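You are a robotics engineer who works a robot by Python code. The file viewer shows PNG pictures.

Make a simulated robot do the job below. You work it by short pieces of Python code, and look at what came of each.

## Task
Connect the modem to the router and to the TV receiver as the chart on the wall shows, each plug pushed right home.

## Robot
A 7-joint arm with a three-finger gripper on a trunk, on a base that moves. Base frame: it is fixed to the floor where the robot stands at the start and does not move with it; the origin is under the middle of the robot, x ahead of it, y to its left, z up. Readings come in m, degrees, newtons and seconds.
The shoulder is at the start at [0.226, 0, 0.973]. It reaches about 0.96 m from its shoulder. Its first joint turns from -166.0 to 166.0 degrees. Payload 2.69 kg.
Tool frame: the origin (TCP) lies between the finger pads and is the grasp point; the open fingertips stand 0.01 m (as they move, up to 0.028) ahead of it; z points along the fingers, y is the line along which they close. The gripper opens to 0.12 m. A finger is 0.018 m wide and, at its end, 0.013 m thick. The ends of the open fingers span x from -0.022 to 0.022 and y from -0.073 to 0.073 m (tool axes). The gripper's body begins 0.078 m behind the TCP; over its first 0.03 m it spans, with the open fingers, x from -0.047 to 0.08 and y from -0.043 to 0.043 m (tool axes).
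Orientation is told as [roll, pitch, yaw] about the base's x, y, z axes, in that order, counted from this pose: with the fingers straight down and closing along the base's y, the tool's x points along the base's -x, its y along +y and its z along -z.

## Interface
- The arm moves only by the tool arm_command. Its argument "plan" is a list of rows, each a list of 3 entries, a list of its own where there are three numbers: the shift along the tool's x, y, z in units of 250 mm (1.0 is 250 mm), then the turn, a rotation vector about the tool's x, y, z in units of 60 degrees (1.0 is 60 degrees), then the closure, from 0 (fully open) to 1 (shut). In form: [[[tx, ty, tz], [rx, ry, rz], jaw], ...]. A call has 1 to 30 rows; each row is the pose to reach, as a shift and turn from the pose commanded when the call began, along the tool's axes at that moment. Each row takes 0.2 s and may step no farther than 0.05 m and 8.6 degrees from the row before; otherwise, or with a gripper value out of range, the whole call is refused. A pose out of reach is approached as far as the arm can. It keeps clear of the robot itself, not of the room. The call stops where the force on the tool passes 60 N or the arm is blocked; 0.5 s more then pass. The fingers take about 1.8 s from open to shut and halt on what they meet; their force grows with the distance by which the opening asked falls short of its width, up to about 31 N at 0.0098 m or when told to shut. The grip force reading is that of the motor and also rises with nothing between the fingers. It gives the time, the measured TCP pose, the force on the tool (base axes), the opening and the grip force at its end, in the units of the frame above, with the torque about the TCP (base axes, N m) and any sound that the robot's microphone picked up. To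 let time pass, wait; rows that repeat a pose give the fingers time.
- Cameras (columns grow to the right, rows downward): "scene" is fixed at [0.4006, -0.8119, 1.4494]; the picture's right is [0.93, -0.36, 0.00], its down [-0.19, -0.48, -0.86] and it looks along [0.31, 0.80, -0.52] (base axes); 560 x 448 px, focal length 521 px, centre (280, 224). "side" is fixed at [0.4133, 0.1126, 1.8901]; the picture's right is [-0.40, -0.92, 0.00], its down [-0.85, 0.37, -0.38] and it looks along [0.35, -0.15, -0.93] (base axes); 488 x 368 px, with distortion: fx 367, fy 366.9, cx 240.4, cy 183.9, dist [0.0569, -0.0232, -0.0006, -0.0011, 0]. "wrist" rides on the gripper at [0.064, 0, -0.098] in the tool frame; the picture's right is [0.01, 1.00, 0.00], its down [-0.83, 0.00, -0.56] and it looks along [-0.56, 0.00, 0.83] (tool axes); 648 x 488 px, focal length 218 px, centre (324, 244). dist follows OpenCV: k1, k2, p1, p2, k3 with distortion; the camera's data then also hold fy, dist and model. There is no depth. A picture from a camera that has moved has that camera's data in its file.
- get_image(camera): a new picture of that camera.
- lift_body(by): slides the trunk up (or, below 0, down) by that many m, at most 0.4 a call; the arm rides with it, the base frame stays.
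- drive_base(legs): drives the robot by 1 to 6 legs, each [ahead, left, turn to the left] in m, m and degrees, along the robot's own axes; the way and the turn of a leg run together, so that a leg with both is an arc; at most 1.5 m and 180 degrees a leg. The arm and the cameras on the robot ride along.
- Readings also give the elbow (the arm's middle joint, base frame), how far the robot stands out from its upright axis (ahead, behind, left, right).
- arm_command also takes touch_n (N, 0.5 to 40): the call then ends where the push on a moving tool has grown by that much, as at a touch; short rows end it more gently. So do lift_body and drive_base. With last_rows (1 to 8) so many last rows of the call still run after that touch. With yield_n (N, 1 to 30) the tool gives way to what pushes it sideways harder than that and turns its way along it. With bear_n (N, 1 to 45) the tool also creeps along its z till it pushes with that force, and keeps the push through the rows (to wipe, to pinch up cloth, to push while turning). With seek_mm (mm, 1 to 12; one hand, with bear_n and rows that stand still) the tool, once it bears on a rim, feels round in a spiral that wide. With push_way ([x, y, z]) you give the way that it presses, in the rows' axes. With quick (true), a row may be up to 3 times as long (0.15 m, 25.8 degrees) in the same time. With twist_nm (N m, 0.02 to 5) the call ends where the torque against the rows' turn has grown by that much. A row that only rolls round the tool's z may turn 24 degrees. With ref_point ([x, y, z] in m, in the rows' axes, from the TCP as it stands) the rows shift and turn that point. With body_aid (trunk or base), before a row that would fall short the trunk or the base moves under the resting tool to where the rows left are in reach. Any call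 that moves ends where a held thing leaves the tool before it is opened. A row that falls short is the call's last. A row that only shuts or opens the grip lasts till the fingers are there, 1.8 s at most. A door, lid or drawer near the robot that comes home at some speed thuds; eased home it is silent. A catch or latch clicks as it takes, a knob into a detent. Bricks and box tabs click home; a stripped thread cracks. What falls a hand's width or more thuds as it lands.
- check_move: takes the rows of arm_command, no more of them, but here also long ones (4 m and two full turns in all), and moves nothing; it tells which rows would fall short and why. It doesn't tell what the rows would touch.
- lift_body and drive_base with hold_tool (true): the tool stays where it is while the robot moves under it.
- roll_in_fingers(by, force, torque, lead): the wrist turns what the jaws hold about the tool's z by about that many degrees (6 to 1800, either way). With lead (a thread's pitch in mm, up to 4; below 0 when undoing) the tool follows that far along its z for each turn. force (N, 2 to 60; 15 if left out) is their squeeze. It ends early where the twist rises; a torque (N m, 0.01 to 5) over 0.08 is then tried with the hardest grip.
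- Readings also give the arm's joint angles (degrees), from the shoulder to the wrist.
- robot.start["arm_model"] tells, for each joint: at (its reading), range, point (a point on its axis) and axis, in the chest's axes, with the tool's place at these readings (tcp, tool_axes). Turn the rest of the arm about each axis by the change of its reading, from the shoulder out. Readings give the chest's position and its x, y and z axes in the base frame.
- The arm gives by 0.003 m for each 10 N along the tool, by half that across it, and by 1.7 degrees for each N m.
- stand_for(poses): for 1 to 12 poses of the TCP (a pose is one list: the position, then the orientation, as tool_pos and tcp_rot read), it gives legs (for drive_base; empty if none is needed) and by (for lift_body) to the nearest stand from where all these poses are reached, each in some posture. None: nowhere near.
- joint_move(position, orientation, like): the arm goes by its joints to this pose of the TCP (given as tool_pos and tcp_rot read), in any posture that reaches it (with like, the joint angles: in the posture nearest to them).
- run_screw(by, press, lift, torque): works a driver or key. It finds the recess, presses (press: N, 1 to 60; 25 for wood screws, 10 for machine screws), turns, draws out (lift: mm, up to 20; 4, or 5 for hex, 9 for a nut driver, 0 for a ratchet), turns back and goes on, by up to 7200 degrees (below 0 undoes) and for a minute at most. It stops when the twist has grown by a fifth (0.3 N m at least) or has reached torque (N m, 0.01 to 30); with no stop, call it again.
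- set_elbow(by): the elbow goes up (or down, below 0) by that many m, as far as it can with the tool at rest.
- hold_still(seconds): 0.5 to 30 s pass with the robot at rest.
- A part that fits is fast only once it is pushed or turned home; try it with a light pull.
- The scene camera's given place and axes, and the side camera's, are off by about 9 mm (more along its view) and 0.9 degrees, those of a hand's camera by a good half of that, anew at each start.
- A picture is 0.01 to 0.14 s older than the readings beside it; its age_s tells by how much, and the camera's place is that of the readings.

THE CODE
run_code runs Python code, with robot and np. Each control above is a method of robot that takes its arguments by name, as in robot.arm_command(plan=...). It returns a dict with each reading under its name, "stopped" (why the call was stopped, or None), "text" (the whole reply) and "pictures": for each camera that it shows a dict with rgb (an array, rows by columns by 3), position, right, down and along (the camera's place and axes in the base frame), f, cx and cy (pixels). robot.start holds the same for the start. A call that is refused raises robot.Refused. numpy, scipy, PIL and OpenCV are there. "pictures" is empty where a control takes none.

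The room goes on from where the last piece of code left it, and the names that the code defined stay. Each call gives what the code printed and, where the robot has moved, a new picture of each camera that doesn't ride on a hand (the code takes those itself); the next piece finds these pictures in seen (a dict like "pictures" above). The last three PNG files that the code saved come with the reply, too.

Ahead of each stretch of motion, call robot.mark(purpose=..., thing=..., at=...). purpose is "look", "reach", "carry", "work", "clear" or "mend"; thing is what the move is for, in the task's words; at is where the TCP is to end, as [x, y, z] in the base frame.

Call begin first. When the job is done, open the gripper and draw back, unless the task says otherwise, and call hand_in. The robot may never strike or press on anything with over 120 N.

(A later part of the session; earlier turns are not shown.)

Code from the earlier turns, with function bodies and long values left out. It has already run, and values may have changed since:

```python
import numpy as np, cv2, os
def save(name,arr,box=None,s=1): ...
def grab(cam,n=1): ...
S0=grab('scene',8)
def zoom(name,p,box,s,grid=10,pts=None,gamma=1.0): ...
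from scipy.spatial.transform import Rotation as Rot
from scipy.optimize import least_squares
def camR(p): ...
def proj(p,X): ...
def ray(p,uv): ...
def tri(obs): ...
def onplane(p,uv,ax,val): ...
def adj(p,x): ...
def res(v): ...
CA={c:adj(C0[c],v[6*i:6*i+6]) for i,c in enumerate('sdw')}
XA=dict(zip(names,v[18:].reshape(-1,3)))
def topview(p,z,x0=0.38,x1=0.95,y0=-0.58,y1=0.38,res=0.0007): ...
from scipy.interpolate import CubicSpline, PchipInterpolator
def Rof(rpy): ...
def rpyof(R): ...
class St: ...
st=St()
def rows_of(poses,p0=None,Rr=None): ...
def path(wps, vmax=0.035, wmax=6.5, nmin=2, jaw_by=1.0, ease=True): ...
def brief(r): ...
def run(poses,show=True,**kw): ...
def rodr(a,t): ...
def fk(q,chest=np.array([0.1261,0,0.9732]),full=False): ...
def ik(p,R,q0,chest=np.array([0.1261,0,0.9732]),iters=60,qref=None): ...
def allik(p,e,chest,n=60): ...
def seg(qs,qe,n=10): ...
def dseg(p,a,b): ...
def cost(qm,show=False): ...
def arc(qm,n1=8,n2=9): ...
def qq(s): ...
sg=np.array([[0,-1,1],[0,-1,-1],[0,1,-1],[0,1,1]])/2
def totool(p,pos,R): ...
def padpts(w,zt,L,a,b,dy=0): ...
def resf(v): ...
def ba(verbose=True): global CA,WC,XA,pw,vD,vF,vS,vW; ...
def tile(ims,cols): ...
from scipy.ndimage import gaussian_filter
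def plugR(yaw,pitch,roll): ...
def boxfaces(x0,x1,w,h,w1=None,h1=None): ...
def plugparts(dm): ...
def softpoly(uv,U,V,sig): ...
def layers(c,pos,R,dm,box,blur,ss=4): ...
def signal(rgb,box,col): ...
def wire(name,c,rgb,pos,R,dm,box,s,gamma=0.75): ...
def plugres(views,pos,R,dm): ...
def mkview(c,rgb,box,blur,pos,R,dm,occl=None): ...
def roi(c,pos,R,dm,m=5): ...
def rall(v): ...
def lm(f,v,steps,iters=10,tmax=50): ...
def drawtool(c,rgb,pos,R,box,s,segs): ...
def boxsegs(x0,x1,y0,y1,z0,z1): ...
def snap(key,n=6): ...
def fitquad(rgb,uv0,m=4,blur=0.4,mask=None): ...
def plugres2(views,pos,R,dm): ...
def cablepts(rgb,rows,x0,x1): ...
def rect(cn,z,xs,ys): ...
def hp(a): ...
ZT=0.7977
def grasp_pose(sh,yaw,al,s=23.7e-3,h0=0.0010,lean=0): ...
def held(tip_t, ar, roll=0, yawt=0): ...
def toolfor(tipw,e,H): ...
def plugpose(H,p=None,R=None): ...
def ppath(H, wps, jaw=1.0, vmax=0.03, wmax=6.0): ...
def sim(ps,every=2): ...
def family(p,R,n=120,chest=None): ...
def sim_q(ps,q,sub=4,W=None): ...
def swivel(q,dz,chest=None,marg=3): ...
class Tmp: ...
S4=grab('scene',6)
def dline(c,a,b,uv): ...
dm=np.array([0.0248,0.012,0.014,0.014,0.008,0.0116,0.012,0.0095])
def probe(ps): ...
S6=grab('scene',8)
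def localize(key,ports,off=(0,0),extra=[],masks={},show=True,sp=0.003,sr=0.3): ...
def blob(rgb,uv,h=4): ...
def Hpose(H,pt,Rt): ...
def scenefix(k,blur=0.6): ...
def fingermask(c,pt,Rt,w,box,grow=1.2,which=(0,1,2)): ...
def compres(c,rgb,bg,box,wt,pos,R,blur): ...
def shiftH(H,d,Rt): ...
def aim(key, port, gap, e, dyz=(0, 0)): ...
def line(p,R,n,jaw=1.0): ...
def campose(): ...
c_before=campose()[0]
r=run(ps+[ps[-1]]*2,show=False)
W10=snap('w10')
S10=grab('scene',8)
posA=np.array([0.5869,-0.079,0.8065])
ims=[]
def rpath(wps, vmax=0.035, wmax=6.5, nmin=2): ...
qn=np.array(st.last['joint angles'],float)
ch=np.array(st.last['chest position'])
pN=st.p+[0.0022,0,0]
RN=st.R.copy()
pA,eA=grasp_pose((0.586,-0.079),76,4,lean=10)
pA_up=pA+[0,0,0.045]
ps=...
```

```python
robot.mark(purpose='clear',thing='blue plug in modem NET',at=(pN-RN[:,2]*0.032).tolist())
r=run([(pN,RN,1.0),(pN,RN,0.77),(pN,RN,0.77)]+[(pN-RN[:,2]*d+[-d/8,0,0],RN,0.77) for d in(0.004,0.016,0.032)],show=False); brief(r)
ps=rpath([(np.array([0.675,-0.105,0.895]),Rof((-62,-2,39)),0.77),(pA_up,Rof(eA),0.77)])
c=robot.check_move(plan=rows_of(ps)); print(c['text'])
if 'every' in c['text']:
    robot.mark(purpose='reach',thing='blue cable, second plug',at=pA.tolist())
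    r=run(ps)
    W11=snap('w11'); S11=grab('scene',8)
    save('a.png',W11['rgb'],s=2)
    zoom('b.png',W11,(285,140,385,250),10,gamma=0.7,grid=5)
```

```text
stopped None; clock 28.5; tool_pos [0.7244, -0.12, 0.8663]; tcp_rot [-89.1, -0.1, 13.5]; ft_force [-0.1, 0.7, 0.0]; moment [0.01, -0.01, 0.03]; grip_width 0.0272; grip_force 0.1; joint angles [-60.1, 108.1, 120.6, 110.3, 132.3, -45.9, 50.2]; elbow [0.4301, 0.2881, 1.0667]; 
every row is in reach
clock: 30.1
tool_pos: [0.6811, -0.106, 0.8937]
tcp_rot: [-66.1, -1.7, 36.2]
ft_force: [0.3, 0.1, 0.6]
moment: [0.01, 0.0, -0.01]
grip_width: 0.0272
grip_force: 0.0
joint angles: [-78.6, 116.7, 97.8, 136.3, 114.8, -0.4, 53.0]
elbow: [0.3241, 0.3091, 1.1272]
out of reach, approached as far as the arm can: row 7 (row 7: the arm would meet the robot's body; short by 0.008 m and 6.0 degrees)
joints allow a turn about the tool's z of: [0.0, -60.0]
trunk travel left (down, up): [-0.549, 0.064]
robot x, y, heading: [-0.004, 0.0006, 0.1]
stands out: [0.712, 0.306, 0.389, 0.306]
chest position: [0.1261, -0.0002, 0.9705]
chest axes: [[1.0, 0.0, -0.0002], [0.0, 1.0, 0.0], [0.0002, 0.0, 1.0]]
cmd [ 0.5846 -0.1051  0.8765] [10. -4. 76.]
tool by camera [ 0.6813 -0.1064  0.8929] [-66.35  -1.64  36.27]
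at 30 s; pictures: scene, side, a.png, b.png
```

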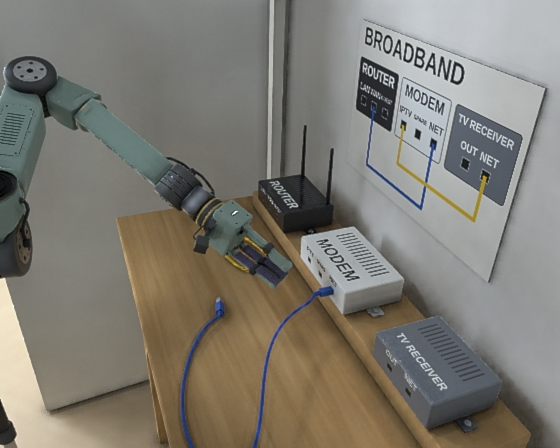

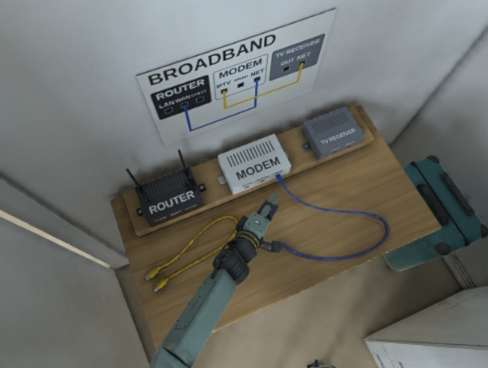

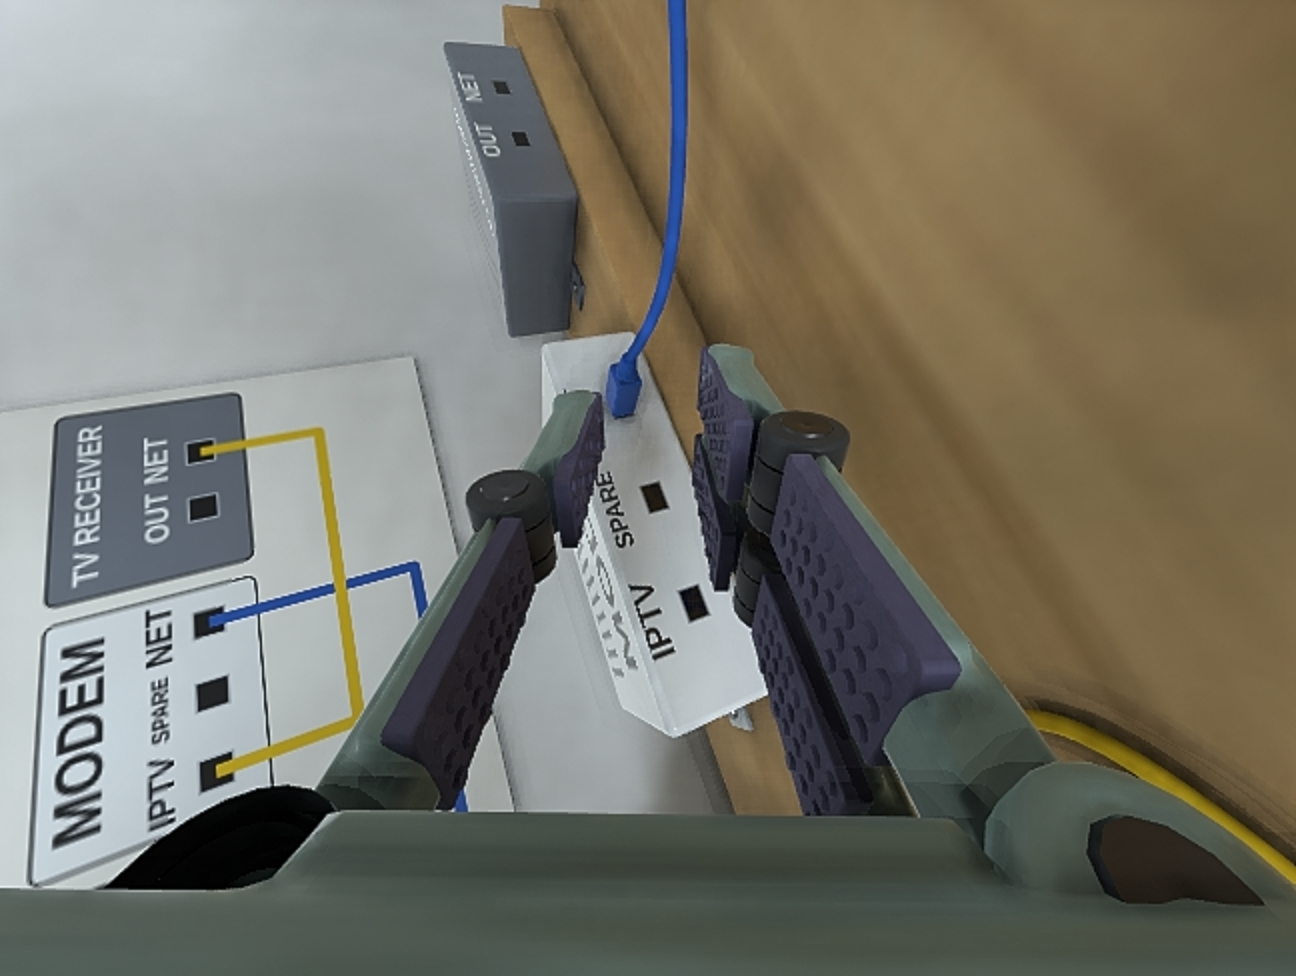

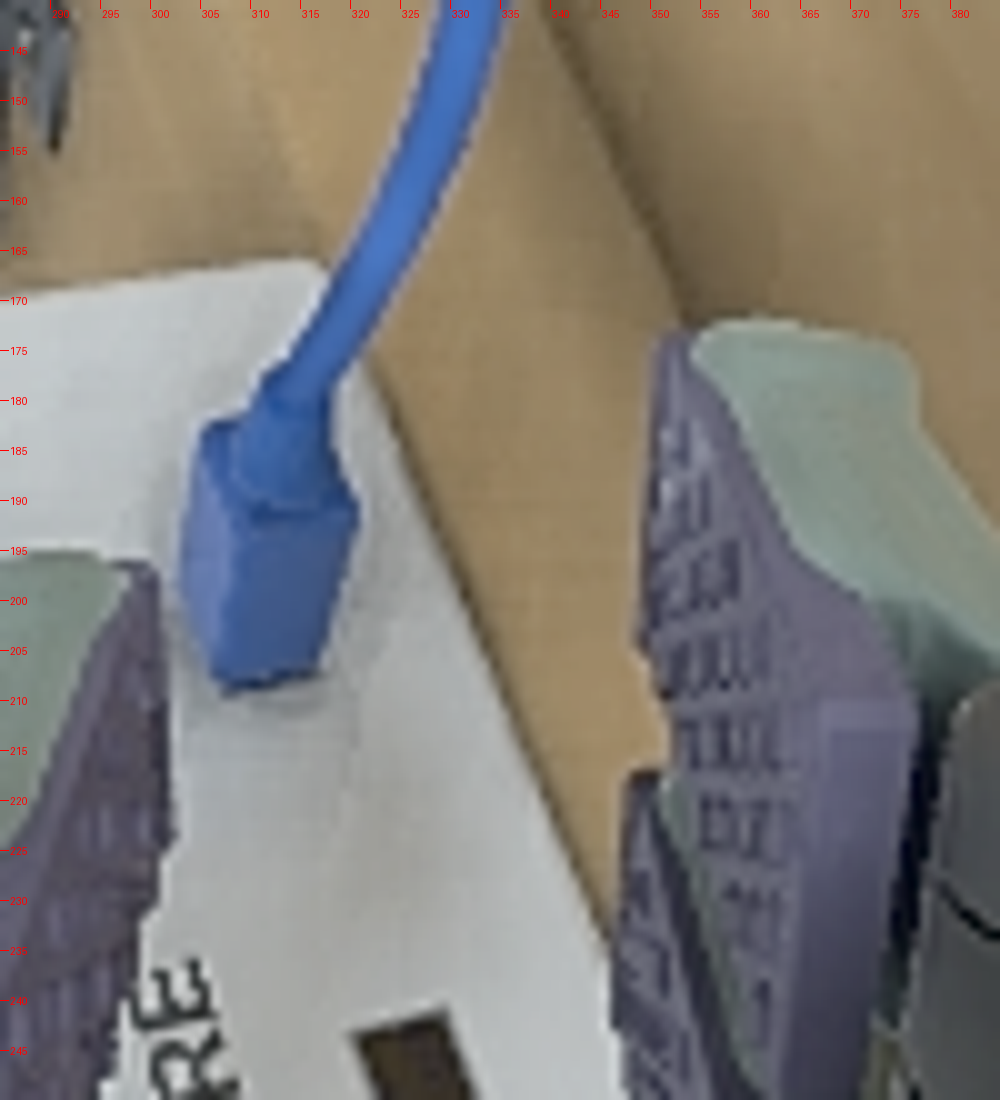

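```python
for i in(4,5,6): print(np.round(ps[i][0],4),np.round(rpyof(ps[i][1]),2))
st.p,st.R=W11['tool']
qn=np.array(st.last['joint angles'],float); ch=np.array(st.last['chest position'])
cands={}
for mp,me in [((0.665,-0.125,0.89),(-45,-2,45)),((0.675,-0.135,0.885),(-45,2,45)),((0.67,-0.13,0.885),(-45,6,50)),((0.67,-0.13,0.885),(-45,-2,55)),((0.66,-0.12,0.885),(-40,4,45))]:
    ps=rpath([(np.array(mp),Rof(me),0.77),(pA_up,Rof(eA),0.77)])
    o=sim_q(ps,qn,3); Q=np.array([x[0] for x in o])
    print(mp,me,len(ps),all(x[1] for x in o),np.round(Q[-1])); print('   j1',np.round(Q[:9,0]),'j2',np.round(Q[:9,1]),'j5',np.round(Q[:9,4]))
    print('   ',robot.check_move(plan=rows_of(ps))['text'][:150]); cands[(mp,me)]=ps
```

```text
[ 0.6904 -0.1074  0.8907] [-70.74  -1.33  32.55]
[ 0.6822 -0.1056  0.8939] [-66.19  -1.7   36.2 ]
[ 0.6744 -0.105   0.895 ] [-61.65  -2.02  39.21]
(0.665, -0.125, 0.89) (-45, -2, 45) 16 True [-45. 124.  88. 117.  53.  86.  36.]
   j1 [-78. -77. -75. -73. -71. -69. -66. -63. -60.] j2 [117. 121. 124. 124. 124. 124. 124. 124. 124.] j5 [114. 111. 102.  95.  89.  85.  81.  77.  74.]
    every row is in reach
(0.675, -0.135, 0.885) (-45, 2, 45) 16 True [-45. 124.  88. 117.  53.  86.  36.]
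   j1 [-78. -76. -73. -71. -68. -66. -63. -61. -58.] j2 [117. 122. 124. 124. 124. 124. 124. 124. 124.] j5 [114. 111.  98.  90.  84.  80.  76.  73.  70.]
    every row is in reach
(0.67, -0.13, 0.885) (-45, 6, 50) 16 True [-45. 124.  88. 117.  53.  86.  36.]
   j1 [-78. -77. -75. -73. -71. -69. -67. -64. -61.] j2 [116. 118. 123. 124. 124. 124. 124. 124. 124.] j5 [114. 111. 106.  96.  89.  83.  78.  74.  71.]
    every row is in reach
(0.67, -0.13, 0.885) (-45, -2, 55) 16 True [-45. 123.  88. 117.  53.  87.  36.]
   j1 [-79. -77. -74. -71. -68. -66. -64. -61. -58.] j2 [113. 110. 110. 113. 117. 121. 124. 124. 124.] j5 [115. 117. 117. 115. 110. 103.  95.  89.  83.]
    every row is in reach
(0.66, -0.12, 0.885) (-40, 4, 45) 16 True [-45. 124.  88. 117.  53.  86.  36.]
   j1 [-78. -77. -76. -74. -73. -71. -68. -65. -62.] j2 [119. 120. 122. 124. 124. 124. 124. 124. 124.] j5 [113.  85.  80.  76.  73.  71.  69.  67.  65.]
    every row is in reach
at 30 s; pictures: scene, side
```

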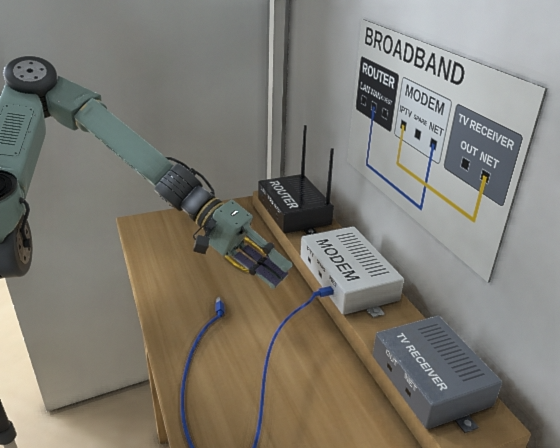

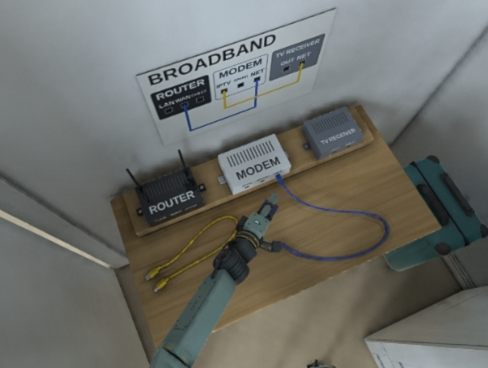

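```python
st.p=np.array([0.6822,-0.1056,0.8939]); st.R=Rof([-66.19,-1.7,36.2])
ps=rpath([(np.array((0.67,-0.13,0.885)),Rof((-45,-2,55)),0.77),(pA_up,Rof(eA),0.77)])
r=run(ps)
W12=snap('w12'); S12=grab('scene',8)
save('a.png',W12['rgb'],s=2)
zoom('b.png',W12,(285,140,385,250),10,gamma=0.7,grid=5)
```

```text
clock: 33.8
tool_pos: [0.5837, -0.1033, 0.8781]
tcp_rot: [10.1, -4.0, 76.0]
ft_force: [0.7, -0.4, 0.8]
moment: [0.01, 0.02, 0.04]
grip_width: 0.0272
grip_force: 0.1
joint angles: [-43.8, 109.6, 80.1, 116.7, 61.1, 98.1, 28.6]
elbow: [0.4938, 0.2092, 1.0964]
joints allow a turn about the tool's z of: [150.0, -200.0]
trunk travel left (down, up): [-0.549, 0.064]
robot x, y, heading: [-0.004, 0.0006, 0.1]
stands out: [0.67, 0.306, 0.306, 0.306]
chest position: [0.1256, -0.0009, 0.9698]
chest axes: [[1.0, 0.0, 0.0], [0.0, 1.0, 0.0], [0.0, 0.0, 1.0]]
cmd [ 0.5846 -0.1051  0.8765] [10. -4. 76.]
tool by camera [ 0.5835 -0.1038  0.8786] [10.16 -4.15 75.93]
at 34 s; pictures: scene, side, a.png, b.png
```

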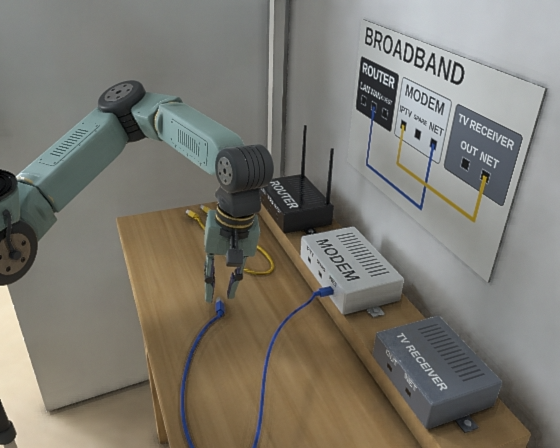

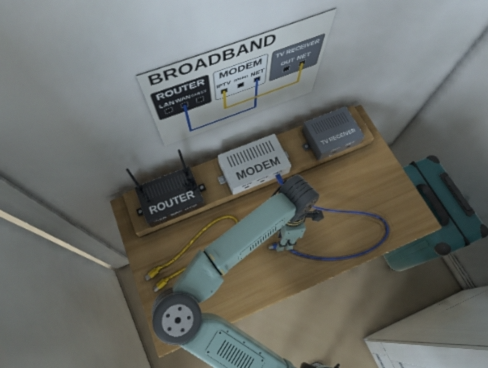

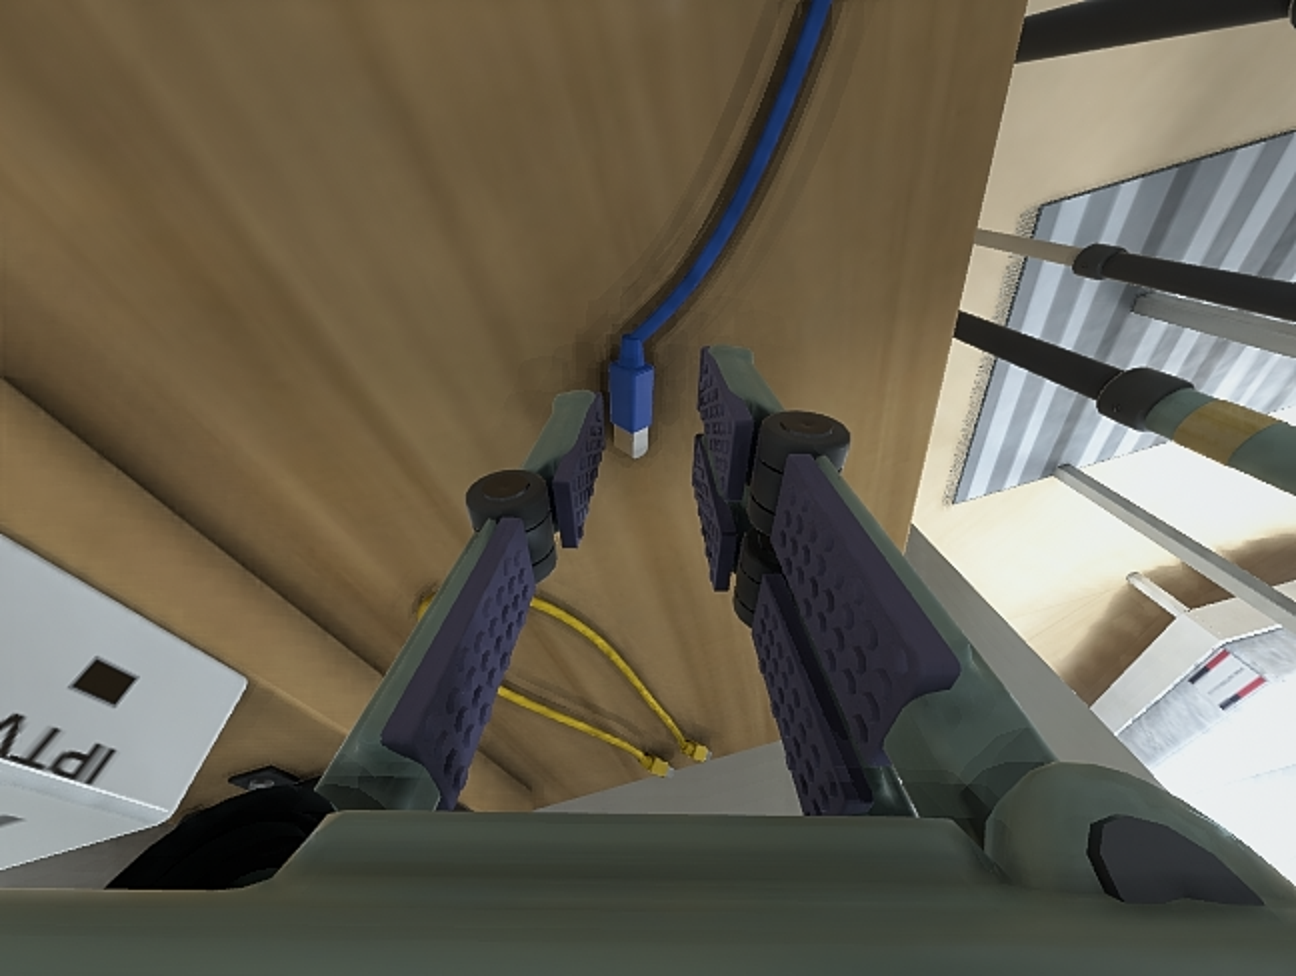

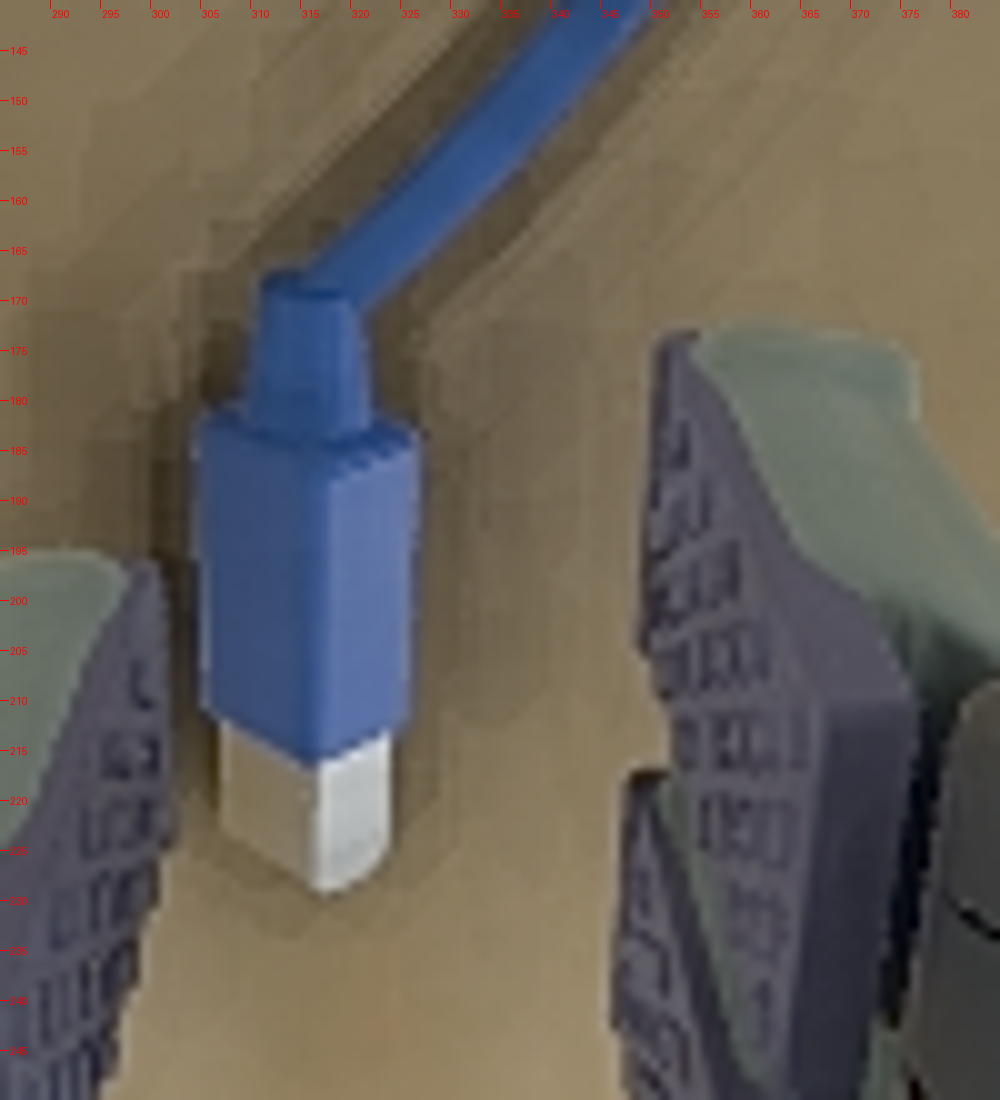

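```python
pt,Rt=localize('w12',['IPTV'],sp=0.0015,sr=0.15)
def edgefit(c,E,x0,zprior=(806.7,0.8),pprior=(1,3),extra=None):
    bl,bw,bh,nl,nw,nh=dm[:6]; k=0.0005
    def f(v):
        pos=v[:3]/1e3; R=plugR(*v[3:6]); T=lambda *x: pos+R@np.array(x); r=[]
        for kind,a,b,pts in E:
            if kind=='b': A=T(0,a*(bw/2-k),b*(bh/2-k));B=T(-0.02,a*(bw/2-k),b*(bh/2-k))
            elif kind=='n': A=T(0,a*nw/2,b*nh/2);B=T(0.012,a*nw/2,b*nh/2)
            else:
                x={'f':0,'r':-bl}[kind]
                A,B=(T(x,-bw/2,b*bh/2),T(x,bw/2,b*bh/2)) if a==0 else (T(x,a*bw/2,-bh/2),T(x,a*bw/2,bh/2))
            r+=[dline(c,A,B,u)/0.3*(0.4 if kind=='r' else 1) for u in pts]
        r+=[(v[2]-zprior[0])/zprior[1],(v[4]-pprior[0])/pprior[1]]
        if extra: r+=list(extra(pos,R))
        return np.array(r)
    s=least_squares(f,x0); print(np.round(s.x,1),np.round(s.fun,1)); return s.x
E=[('b',-1,-1,[(304.6,188),(305,209)]),('b',1,1,[(327.2,188),(326,210)]),('b',-1,1,[(316.5,190),(316.3,213)]),
   ('n',-1,-1,[(307,214),(307,222)]),('n',1,1,[(324.2,215),(324,223)]),('n',-1,1,[(316.7,218),(316.6,227)]),
   ('f',0,1,[(317,216.7),(324,213.2)]),('f',-1,0,[(315,216.3),(307.5,212.3)]),('r',0,1,[(319,186.5),(326,183.7)])]
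xA=edgefit(CA['w12'],E,[586,-79,806.7,76,1,-35])
tile([wire(None,CA['s'],S10['rgb'],xA[:3]/1e3,plugR(*xA[3:]),dm,(205,290,235,322),22),wire(None,CA['w12'],W12['rgb'],xA[:3]/1e3,plugR(*xA[3:]),dm,(295,165,340,235),10)],2).save('a.png')
```

```text
res [ 0.   0.  -0.  -0.1 -0.   0.  -0.   0. ]
true tool [ 0.5838 -0.105   0.878 ] [10.17 -4.12 75.89] minus cmd [-0.8  0.1  1.4] [ 0.16  0.13 -0.1 ]
[585.3 -78.6 807.1  74.8   1.2 -35.9] [-0.2 -0.3  0.4 -0.1 -0.3  0.2  0.4  0.8 -0.9 -1.4  0.6  0.4  0.  -0.1 -0.4  0.3  0.3  0.2  0.5  0.1]
at 34 s; pictures: a.png
```

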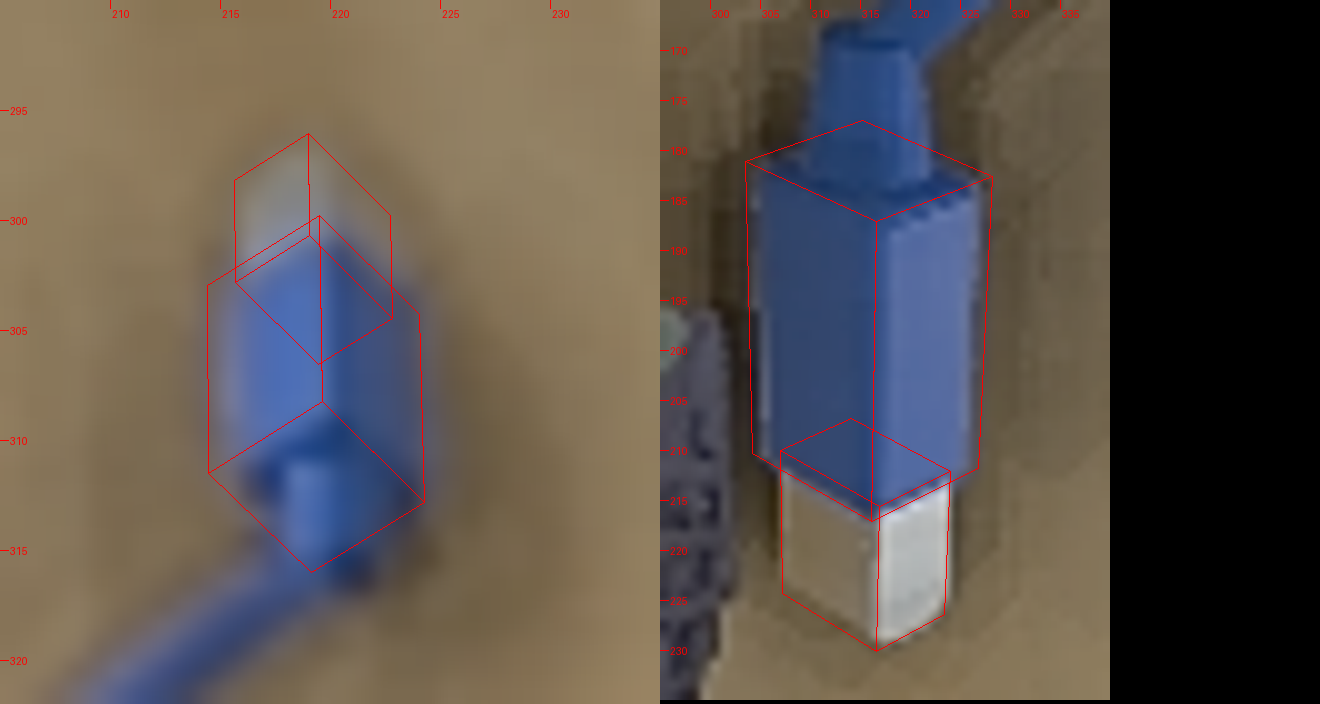

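```python
for rel in(-90,-46,0):
    Hh=held([-0.0375,0,0.027],5,roll=rel); p,R=toolfor(XA['WAN'],(0,0,-90),Hh); print('rel',rel,np.round(p,3),np.round(rpyof(R)))
    F=family(p,R,160)
    for s in(1,-1):
        last=-1
        for q,el in sorted([x for x in F if x[0][5]*s>0 and x[0][2]>0],key=lambda x:x[1][2]):
            if el[2]>0.86 and el[2]-last>0.04: print('   ',np.round(q),np.round(el,3)); last=el[2]
```

```text
rel -90 [0.73  0.145 0.886] [ 0. -5.  0.]
    [-60.  84.  61.  98.  96. 115. 146.] [0.431 0.297 0.947]
    [-64.  92.  69.  98.  88. 106. 146.] [0.413 0.309 0.993]
    [-68. 112.  87.  98.  71.  86. 150.] [0.381 0.297 1.106]
    [-68. 120.  93.  98.  63.  79. 153.] [0.374 0.279 1.147]
    [ -60.   84.   61.   98.  -84. -115.  -34.] [0.431 0.297 0.947]
    [ -64.   93.   70.   98.  -93. -105.  -34.] [0.411 0.309 1.   ]
    [ -68.  105.   81.   98. -104.  -92.  -32.] [0.39  0.307 1.07 ]
    [ -68.  124.   97.   98. -121.  -75.  -25.] [0.372 0.267 1.166]
rel -46 [0.73  0.162 0.88 ] [-44.  -4.   3.]
    [-65.  70.  52.  83.  73. 107. 156.] [0.395 0.303 0.87 ]
    [-71.  78.  64.  83.  63.  98. 160.] [0.374 0.325 0.913]
    [-74.  86.  74.  83.  54.  91. 164.] [0.36  0.335 0.955]
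    [-75.  94.  83.  83.  45.  85. 169.] [0.351 0.338 0.999]
    [ -73.  115.  108.   83.   16.   74. -172.] [0.354 0.306 1.114]
    [ -68.  124.  122.   83.    2.   73. -162.] [0.368 0.276 1.156]
    [ -67.   73.   55.   83. -110. -104.  -23.] [0.389 0.311 0.882]
    [ -73.   84.   72.   83. -124.  -93.  -17.] [0.363 0.334 0.945]
    [ -76.   98.   88.   83. -141.  -82.   -8.] [0.349 0.336 1.024]
    [ -74.  113.  105.   83. -161.  -75.    6.] [0.352 0.312 1.103]
rel 0 [0.73  0.169 0.863] [-90.   0.   5.]
    [ -74.   82.   95.   67.    6.   91. -172.] [0.359 0.332 0.916]
    [ -64.  103.  132.   67.  -30.   96. -149.] [0.404 0.309 1.031]
    [ -74.   74.   84.   67. -163.  -92.    1.] [0.357 0.324 0.877]
    [-70.  96. 117.  67. 164. -92.  22.] [0.38  0.327 0.991]
    [-62. 106. 139.  67. 145. -98.  34.] [0.414 0.3   1.045]
at 34 s; pictures: none, as the robot has not moved
```

```python
def grasp_on(sh,yaw,al,lean,s=0.0237,w=0.024,clear=0.0,side=0.0):
    # tool pose with the plug axis midway between the pads and the lowest finger corner 'clear' over the table
    R=Rof((lean,-al,yaw)); ax=plugR(yaw,0,0)[:,0]; a=np.array(sh)-s*ax+side*R[:,1]
    cor=np.array([(x,y,0) for x in(-.009,.009) for y in(-w/2,-w/2-.0125)]+[(x,y,0) for x in(-.022,.022) for y in(w/2,w/2+.0125)])@R.T
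    d=(ZT+clear-cor[:,2].min()-a[2])/R[2,2]   # tip plane beyond the axis
    return a+R[:,2]*(d-0.0283),R,d
pg,Rg,d=grasp_on([0.5855,-0.0789,0.8068],75,2,15,side=0.001,clear=0.0); print(pg,d)
pt,Rt=W12['true']; off=pt-W12['cmd'][0]; pg=pg-off
robot.mark(purpose='reach',thing='blue cable, second plug',at=pg.tolist())
ps=rpath([(pg-Rg[:,2]*0.022,Rg,0.80),(pg-Rg[:,2]*0.003,Rg,0.80)],vmax=0.013)
r=run(ps,show=False); brief(r)
W13=snap('w13')
zoom('a.png',W13,(290,165,370,275),9,gamma=0.7,grid=5)
```

```text
[ 0.58458205 -0.10408921  0.83167035] 0.002804575976803424
stopped None; clock 35.4; tool_pos [0.5859, -0.1039, 0.8333]; tcp_rot [15.1, -2.1, 75.3]; ft_force [-0.5, 0.0, -0.6]; moment [-0.01, 0.0, 0.0]; grip_width 0.0239; grip_force 0.4; joint angles [-42.5, 105.1, 85.6, 115.5, 62.8, 96.9, 30.7]; elbow [0.5063, 0.2074, 1.0687]; 
tool by camera [ 0.5853 -0.1036  0.8331] [14.9  -2.2  75.16]
at 35 s; pictures: scene, side, a.png
```

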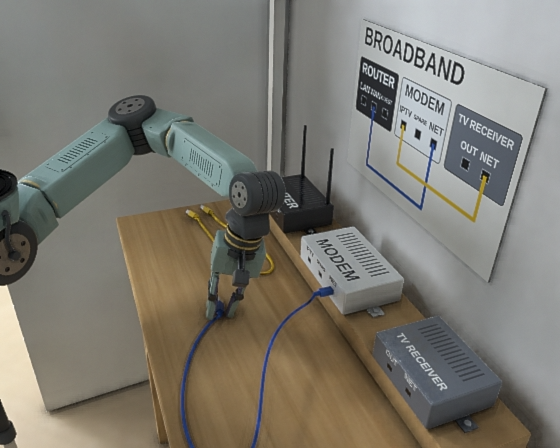

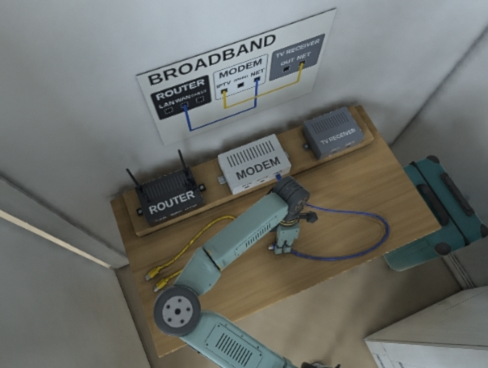

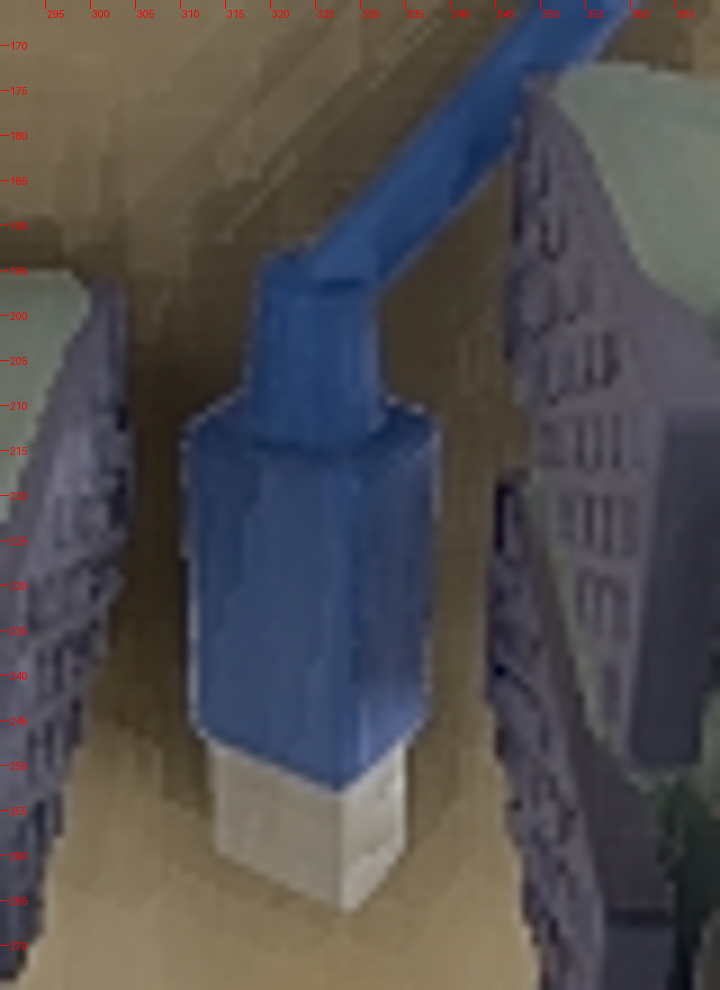

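```python
def rebase(p0,p1):
    # after a stop by touch: the commanded pose lies on the line as far as the tool got
    c=campose()[0]-rebase.off; e=(p1-p0)/np.linalg.norm(p1-p0); st.p=p0+e*((c-p0)@e)
rebase.off=campose()[0]-st.p; p0=st.p.copy(); p1=p0+[0,0,-0.0036]+0.0004*st.R[:,1]
r=run(line(p1,st.R,3,0.80),touch_n=2.5,show=False); brief(r)
if r['stopped']: rebase(p0,p1)
print(st.p-p0)
r=run([(st.p,st.R,1.0)]*2,show=False); brief(r)
W14=snap('w14')
zoom('a.png',W14,(290,165,370,275),9,gamma=0.7,grid=5)
```

```text
stopped stopped in row 3: the force on the tool changed by as much as was asked; the commanded pose now lies on the row's line, as far along as the tool got; clock 36.6; tool_pos [0.585, -0.1034, 0.8329]; tcp_rot [15.0, -2.2, 75.1]; ft_force [0.4, 0.5, -0.3]; moment [0.01, 0.02, -0.01]; grip_width 0.0239; grip_force 0.0; joint angles [-42.4, 105.1, 85.7, 115.6, 62.8, 96.9, 30.6]; elbow [0.5063, 0.2074, 1.0687]; 
[-0.00016283  0.000042   -0.00152171]
stopped None; clock 37.5; tool_pos [0.584, -0.1034, 0.8331]; tcp_rot [15.1, -2.2, 75.1]; ft_force [0.4, 0.4, 2.4]; moment [0.03, 0.02, 0.0]; grip_width 0.0155; grip_force 30.8; joint angles [-42.3, 105.1, 85.7, 115.5, 62.7, 97.0, 30.6]; elbow [0.5063, 0.2074, 1.0687]; 
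tool by camera [ 0.5842 -0.104   0.8342] [14.84 -2.24 75.18]
at 38 s; pictures: scene, side, a.png
```

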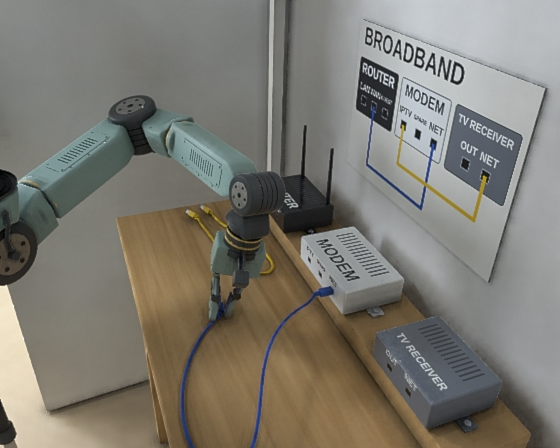

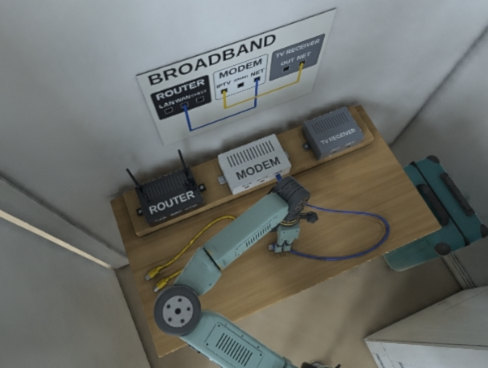

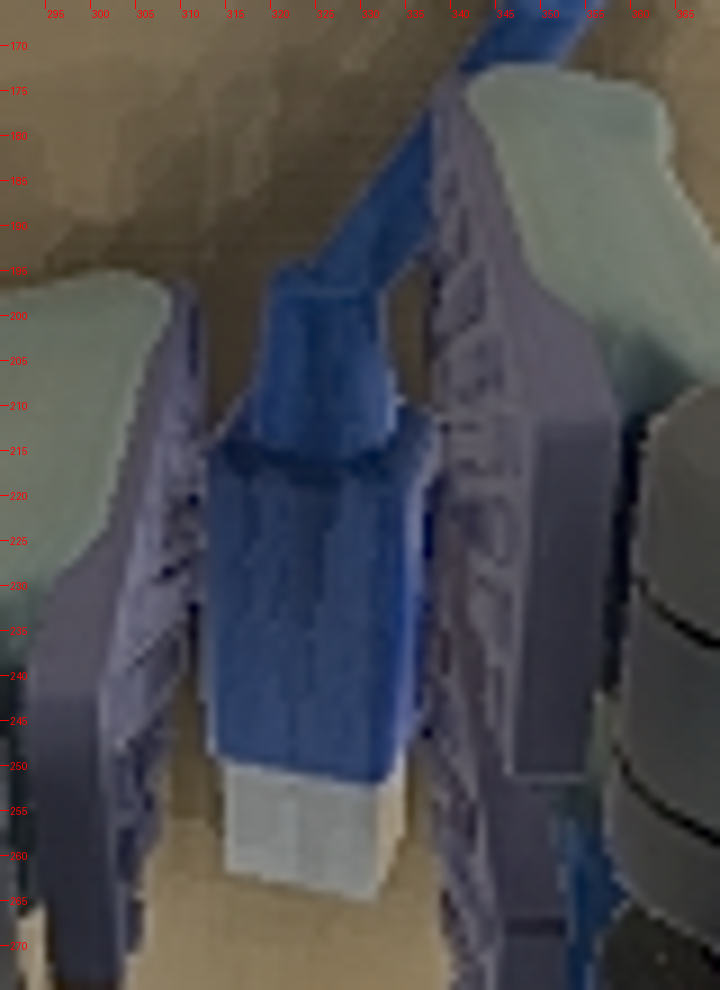

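```python
ch=np.array(st.last['chest position']); qn=np.array(st.last['joint angles'],float)
H=held([-0.0378,0.0003,0.0290],3,roll=-80)
print(plugpose(H))
pre=(XA['WAN']+[-0.028,0,0],(0,0,-90))
ps=ppath(H,[((0.598,-0.055,0.850),(70,0,-70)),((0.665,0.075,0.885),(35,0,-84)),pre],vmax=0.03)
o=sim_q(ps,qn,2); print(len(ps),all(x[1] for x in o),np.round(o[-1][0]),np.round(fk(o[-1][0],ch,True)[2][3],3),'min elbow',min(fk(x[0],ch,True)[2][3][2] for x in o))
c=robot.check_move(plan=rows_of(ps)); print(c['text'])
if 'every' in c['text']:
    robot.mark(purpose='carry',thing='blue cable, plug to router WAN',at=ps[-1][0].tolist())
    r=run(ps)
    W15=snap('w15'); S15=grab('scene',8)
    save('a.png',W15['rgb'],s=2)
    zoom('b.png',W15,(285,175,365,300),9,gamma=0.6,grid=5)
```

```text
(array([ 0.58840889, -0.06498487,  0.80500169]), array([ 75.77622145,   0.8978724 , -65.00746799]))
16 True [-69.  89.  66.  98.  80. 106. 148.] [0.386 0.323 0.975] min elbow 0.9754997359449259
every row is in reach
clock: 41.2
tool_pos: [0.7011, 0.1506, 0.8894]
tcp_rot: [-9.8, -3.0, 0.6]
ft_force: [-0.4, 1.1, -0.2]
moment: [-0.02, -0.01, -0.04]
grip_width: 0.015
grip_force: 31.0
joint angles: [-70.6, 93.1, 70.2, 98.6, 76.6, 101.5, 148.2]
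elbow: [0.3775, 0.3286, 0.9987]
joints allow a turn about the tool's z of: [20.0, -220.0]
trunk travel left (down, up): [-0.548, 0.065]
robot x, y, heading: [-0.004, 0.0006, 0.1]
stands out: [0.743, 0.306, 0.394, 0.306]
chest position: [0.1257, -0.0003, 0.9691]
chest axes: [[1.0, 0.0, 0.0], [0.0, 1.0, -0.0001], [0.0, 0.0001, 1.0]]
cmd [0.7025 0.1496 0.8891] [-10.01  -2.95   0.52]
tool by camera [0.7009 0.1489 0.8904] [-9.94 -3.08  0.68]
at 42 s; pictures: scene, side, a.png, b.png
```

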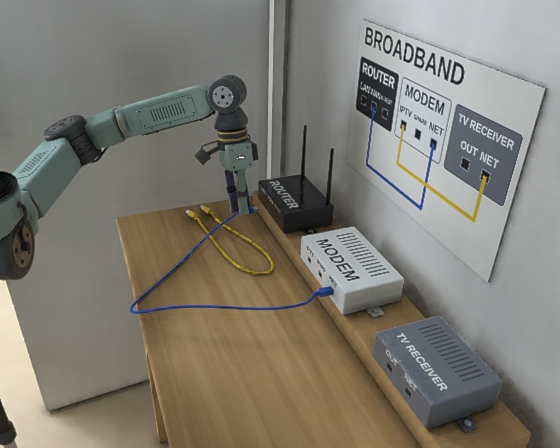

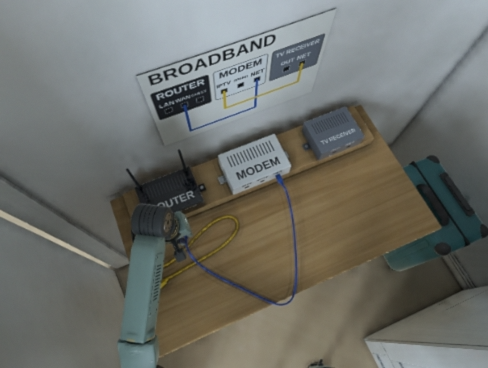

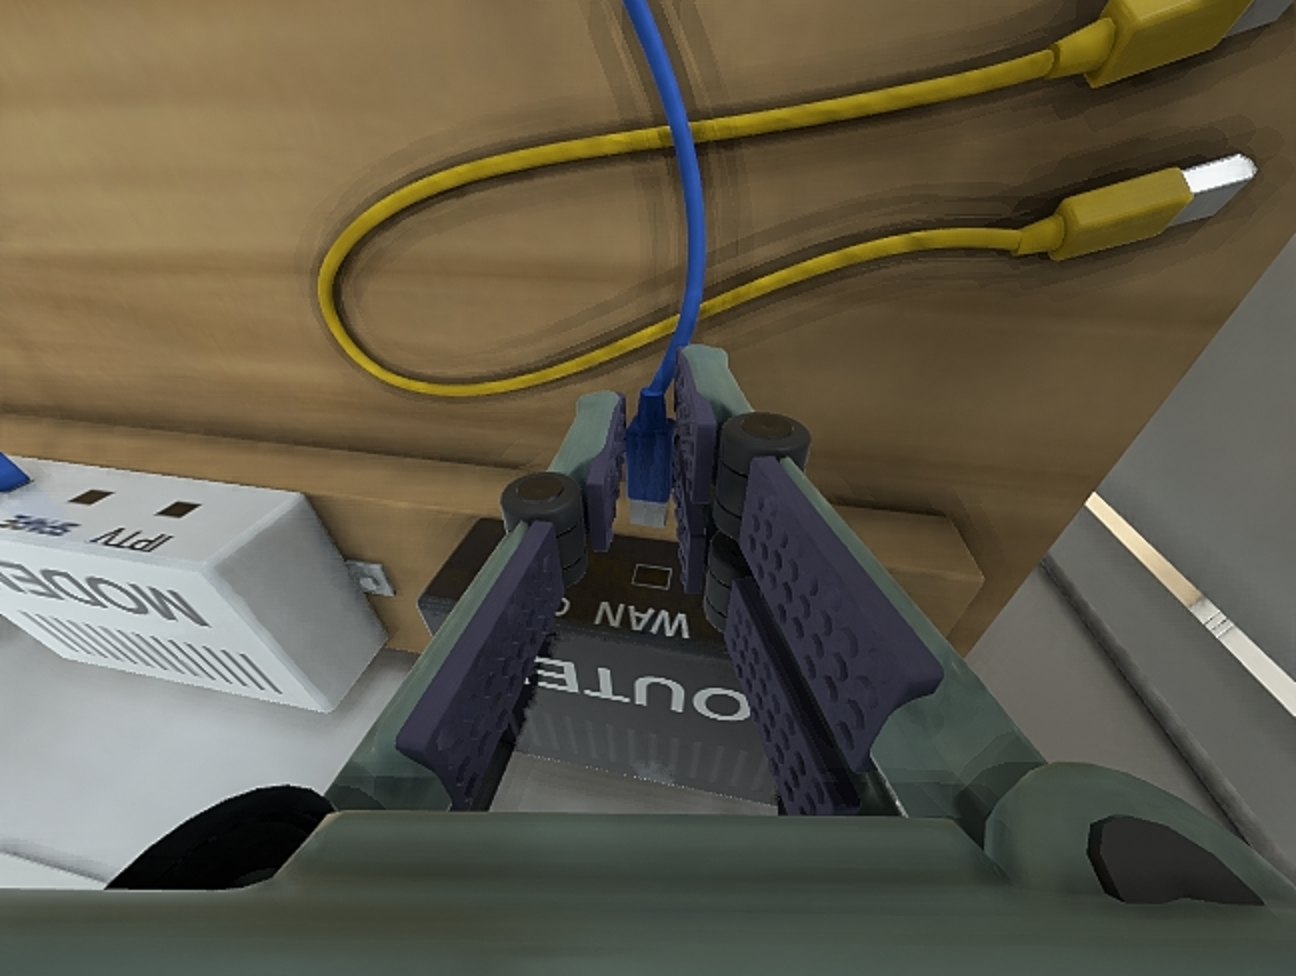

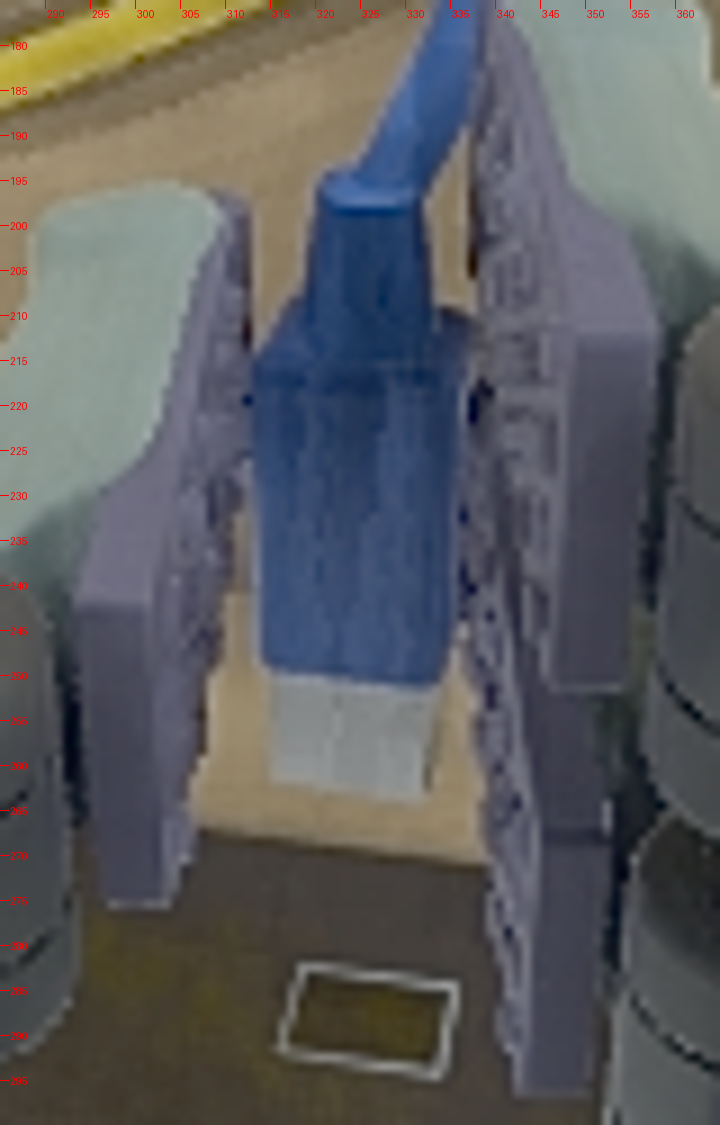

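```python
def fitring(rgb,uv0,m=4,mask=None):
    uv0=np.array(uv0); box=tuple(int(x) for x in(*(uv0.min(0)-m),*(uv0.max(0)+m+1))); ss=4
    g=rgb[box[1]:box[3],box[0]:box[2]].astype(float).mean(2); Hh,W=g.shape
    U,V=np.meshgrid(box[0]+(np.arange(W*ss)+.5)/ss,box[1]+(np.arange(Hh*ss)+.5)/ss)
    wt=np.ones_like(g) if mask is None else mask(*np.meshgrid(np.arange(box[0],box[2])+.5,np.arange(box[1],box[3])+.5))*1.0
    def f(v):
        q=v.reshape(4,2); c=q.mean(0); ds=lambda M: gaussian_filter(M,0.35*ss).reshape(Hh,ss,W,ss).mean((1,3)).ravel()
        Mo=ds(softpoly(c+(q-c)*1.06,U,V,1/ss)); Mi=ds(softpoly(c+(q-c)*0.94,U,V,1/ss))
        A=np.stack([Mi,Mo-Mi,1-Mo],1)*wt.ravel()[:,None]; b=(g*wt).ravel(); return A@np.linalg.lstsq(A,b,rcond=None)[0]-b
    return lm(f,uv0.ravel().copy(),[0.05]*8,iters=20)[0].reshape(4,2)
ring=fitring(W15['rgb'],[(316,291.7),(318.5,282.2),(335.7,284.4),(333.7,294.5)],m=3); print(np.round(ring,2))
print(np.round(proj(CA['w15'],XA['WAN']+sg*[0,0.0143,0.0103]),2))
cen=lambda q: np.linalg.solve(np.array([q[2]-q[0],q[1]-q[3]]).T,q[1]-q[0])[0]*(q[2]-q[0])+q[0]
pt,Rt=localize('w15',['IPTV','SPARE'],extra=[(XA['WAN'],cen(ring))]*3,sp=0.002,sr=0.2)
print('ring on the face',np.round([onplane(CA['w15'],u,0,XA['WAN'][0])-XA['WAN'] for u in ring],4))
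zoom('b.png',S15,(225,185,285,230),20,gamma=0.55,grid=5,pts=proj(CA['s'],XA['WAN']+sg*[0,0.0143,0.0103]))
pos,Rp=Hpose(H,pt,Rt); print('tip-port',np.round((pt+Rt@H[0]-XA['WAN'])*1e3,1))
tile([wire(None,CA['s'],S15['rgb'],pos,Rp,dm,(232,195,277,225),18,gamma=0.55),wire(None,CA['w15'],W15['rgb'],pos,Rp,dm,(300,200,350,275),12)],2).save('a.png')
```

```text
[[316.12 291.73]
 [318.7  282.35]
 [335.62 284.7 ]
 [333.8  294.36]]
[[315.55 291.86]
 [318.29 282.05]
 [335.99 284.54]
 [334.1  294.59]]
res [ 0.3 -0.1 -0.1 -0.1 -0.2  0.2  0.1  0.1  0.2 -0.1 -0.1 -0.1 -0.4  0.1  0.1  0.1 -0.   0.  -0.   0.  -0.   0. ]
true tool [0.7026 0.1487 0.889 ] [-9.86 -3.03  0.6 ] minus cmd [ 0.1 -0.9 -0.1] [ 0.15 -0.08  0.09]
ring on the face [[ 0.     -0.0067  0.0048]
 [ 0.     -0.0067 -0.0049]
 [ 0.      0.0068 -0.0049]
 [ 0.      0.0068  0.0049]]
tip-port [-27.9  -0.8  -0.1]
at 42 s; pictures: b.png, a.png
```

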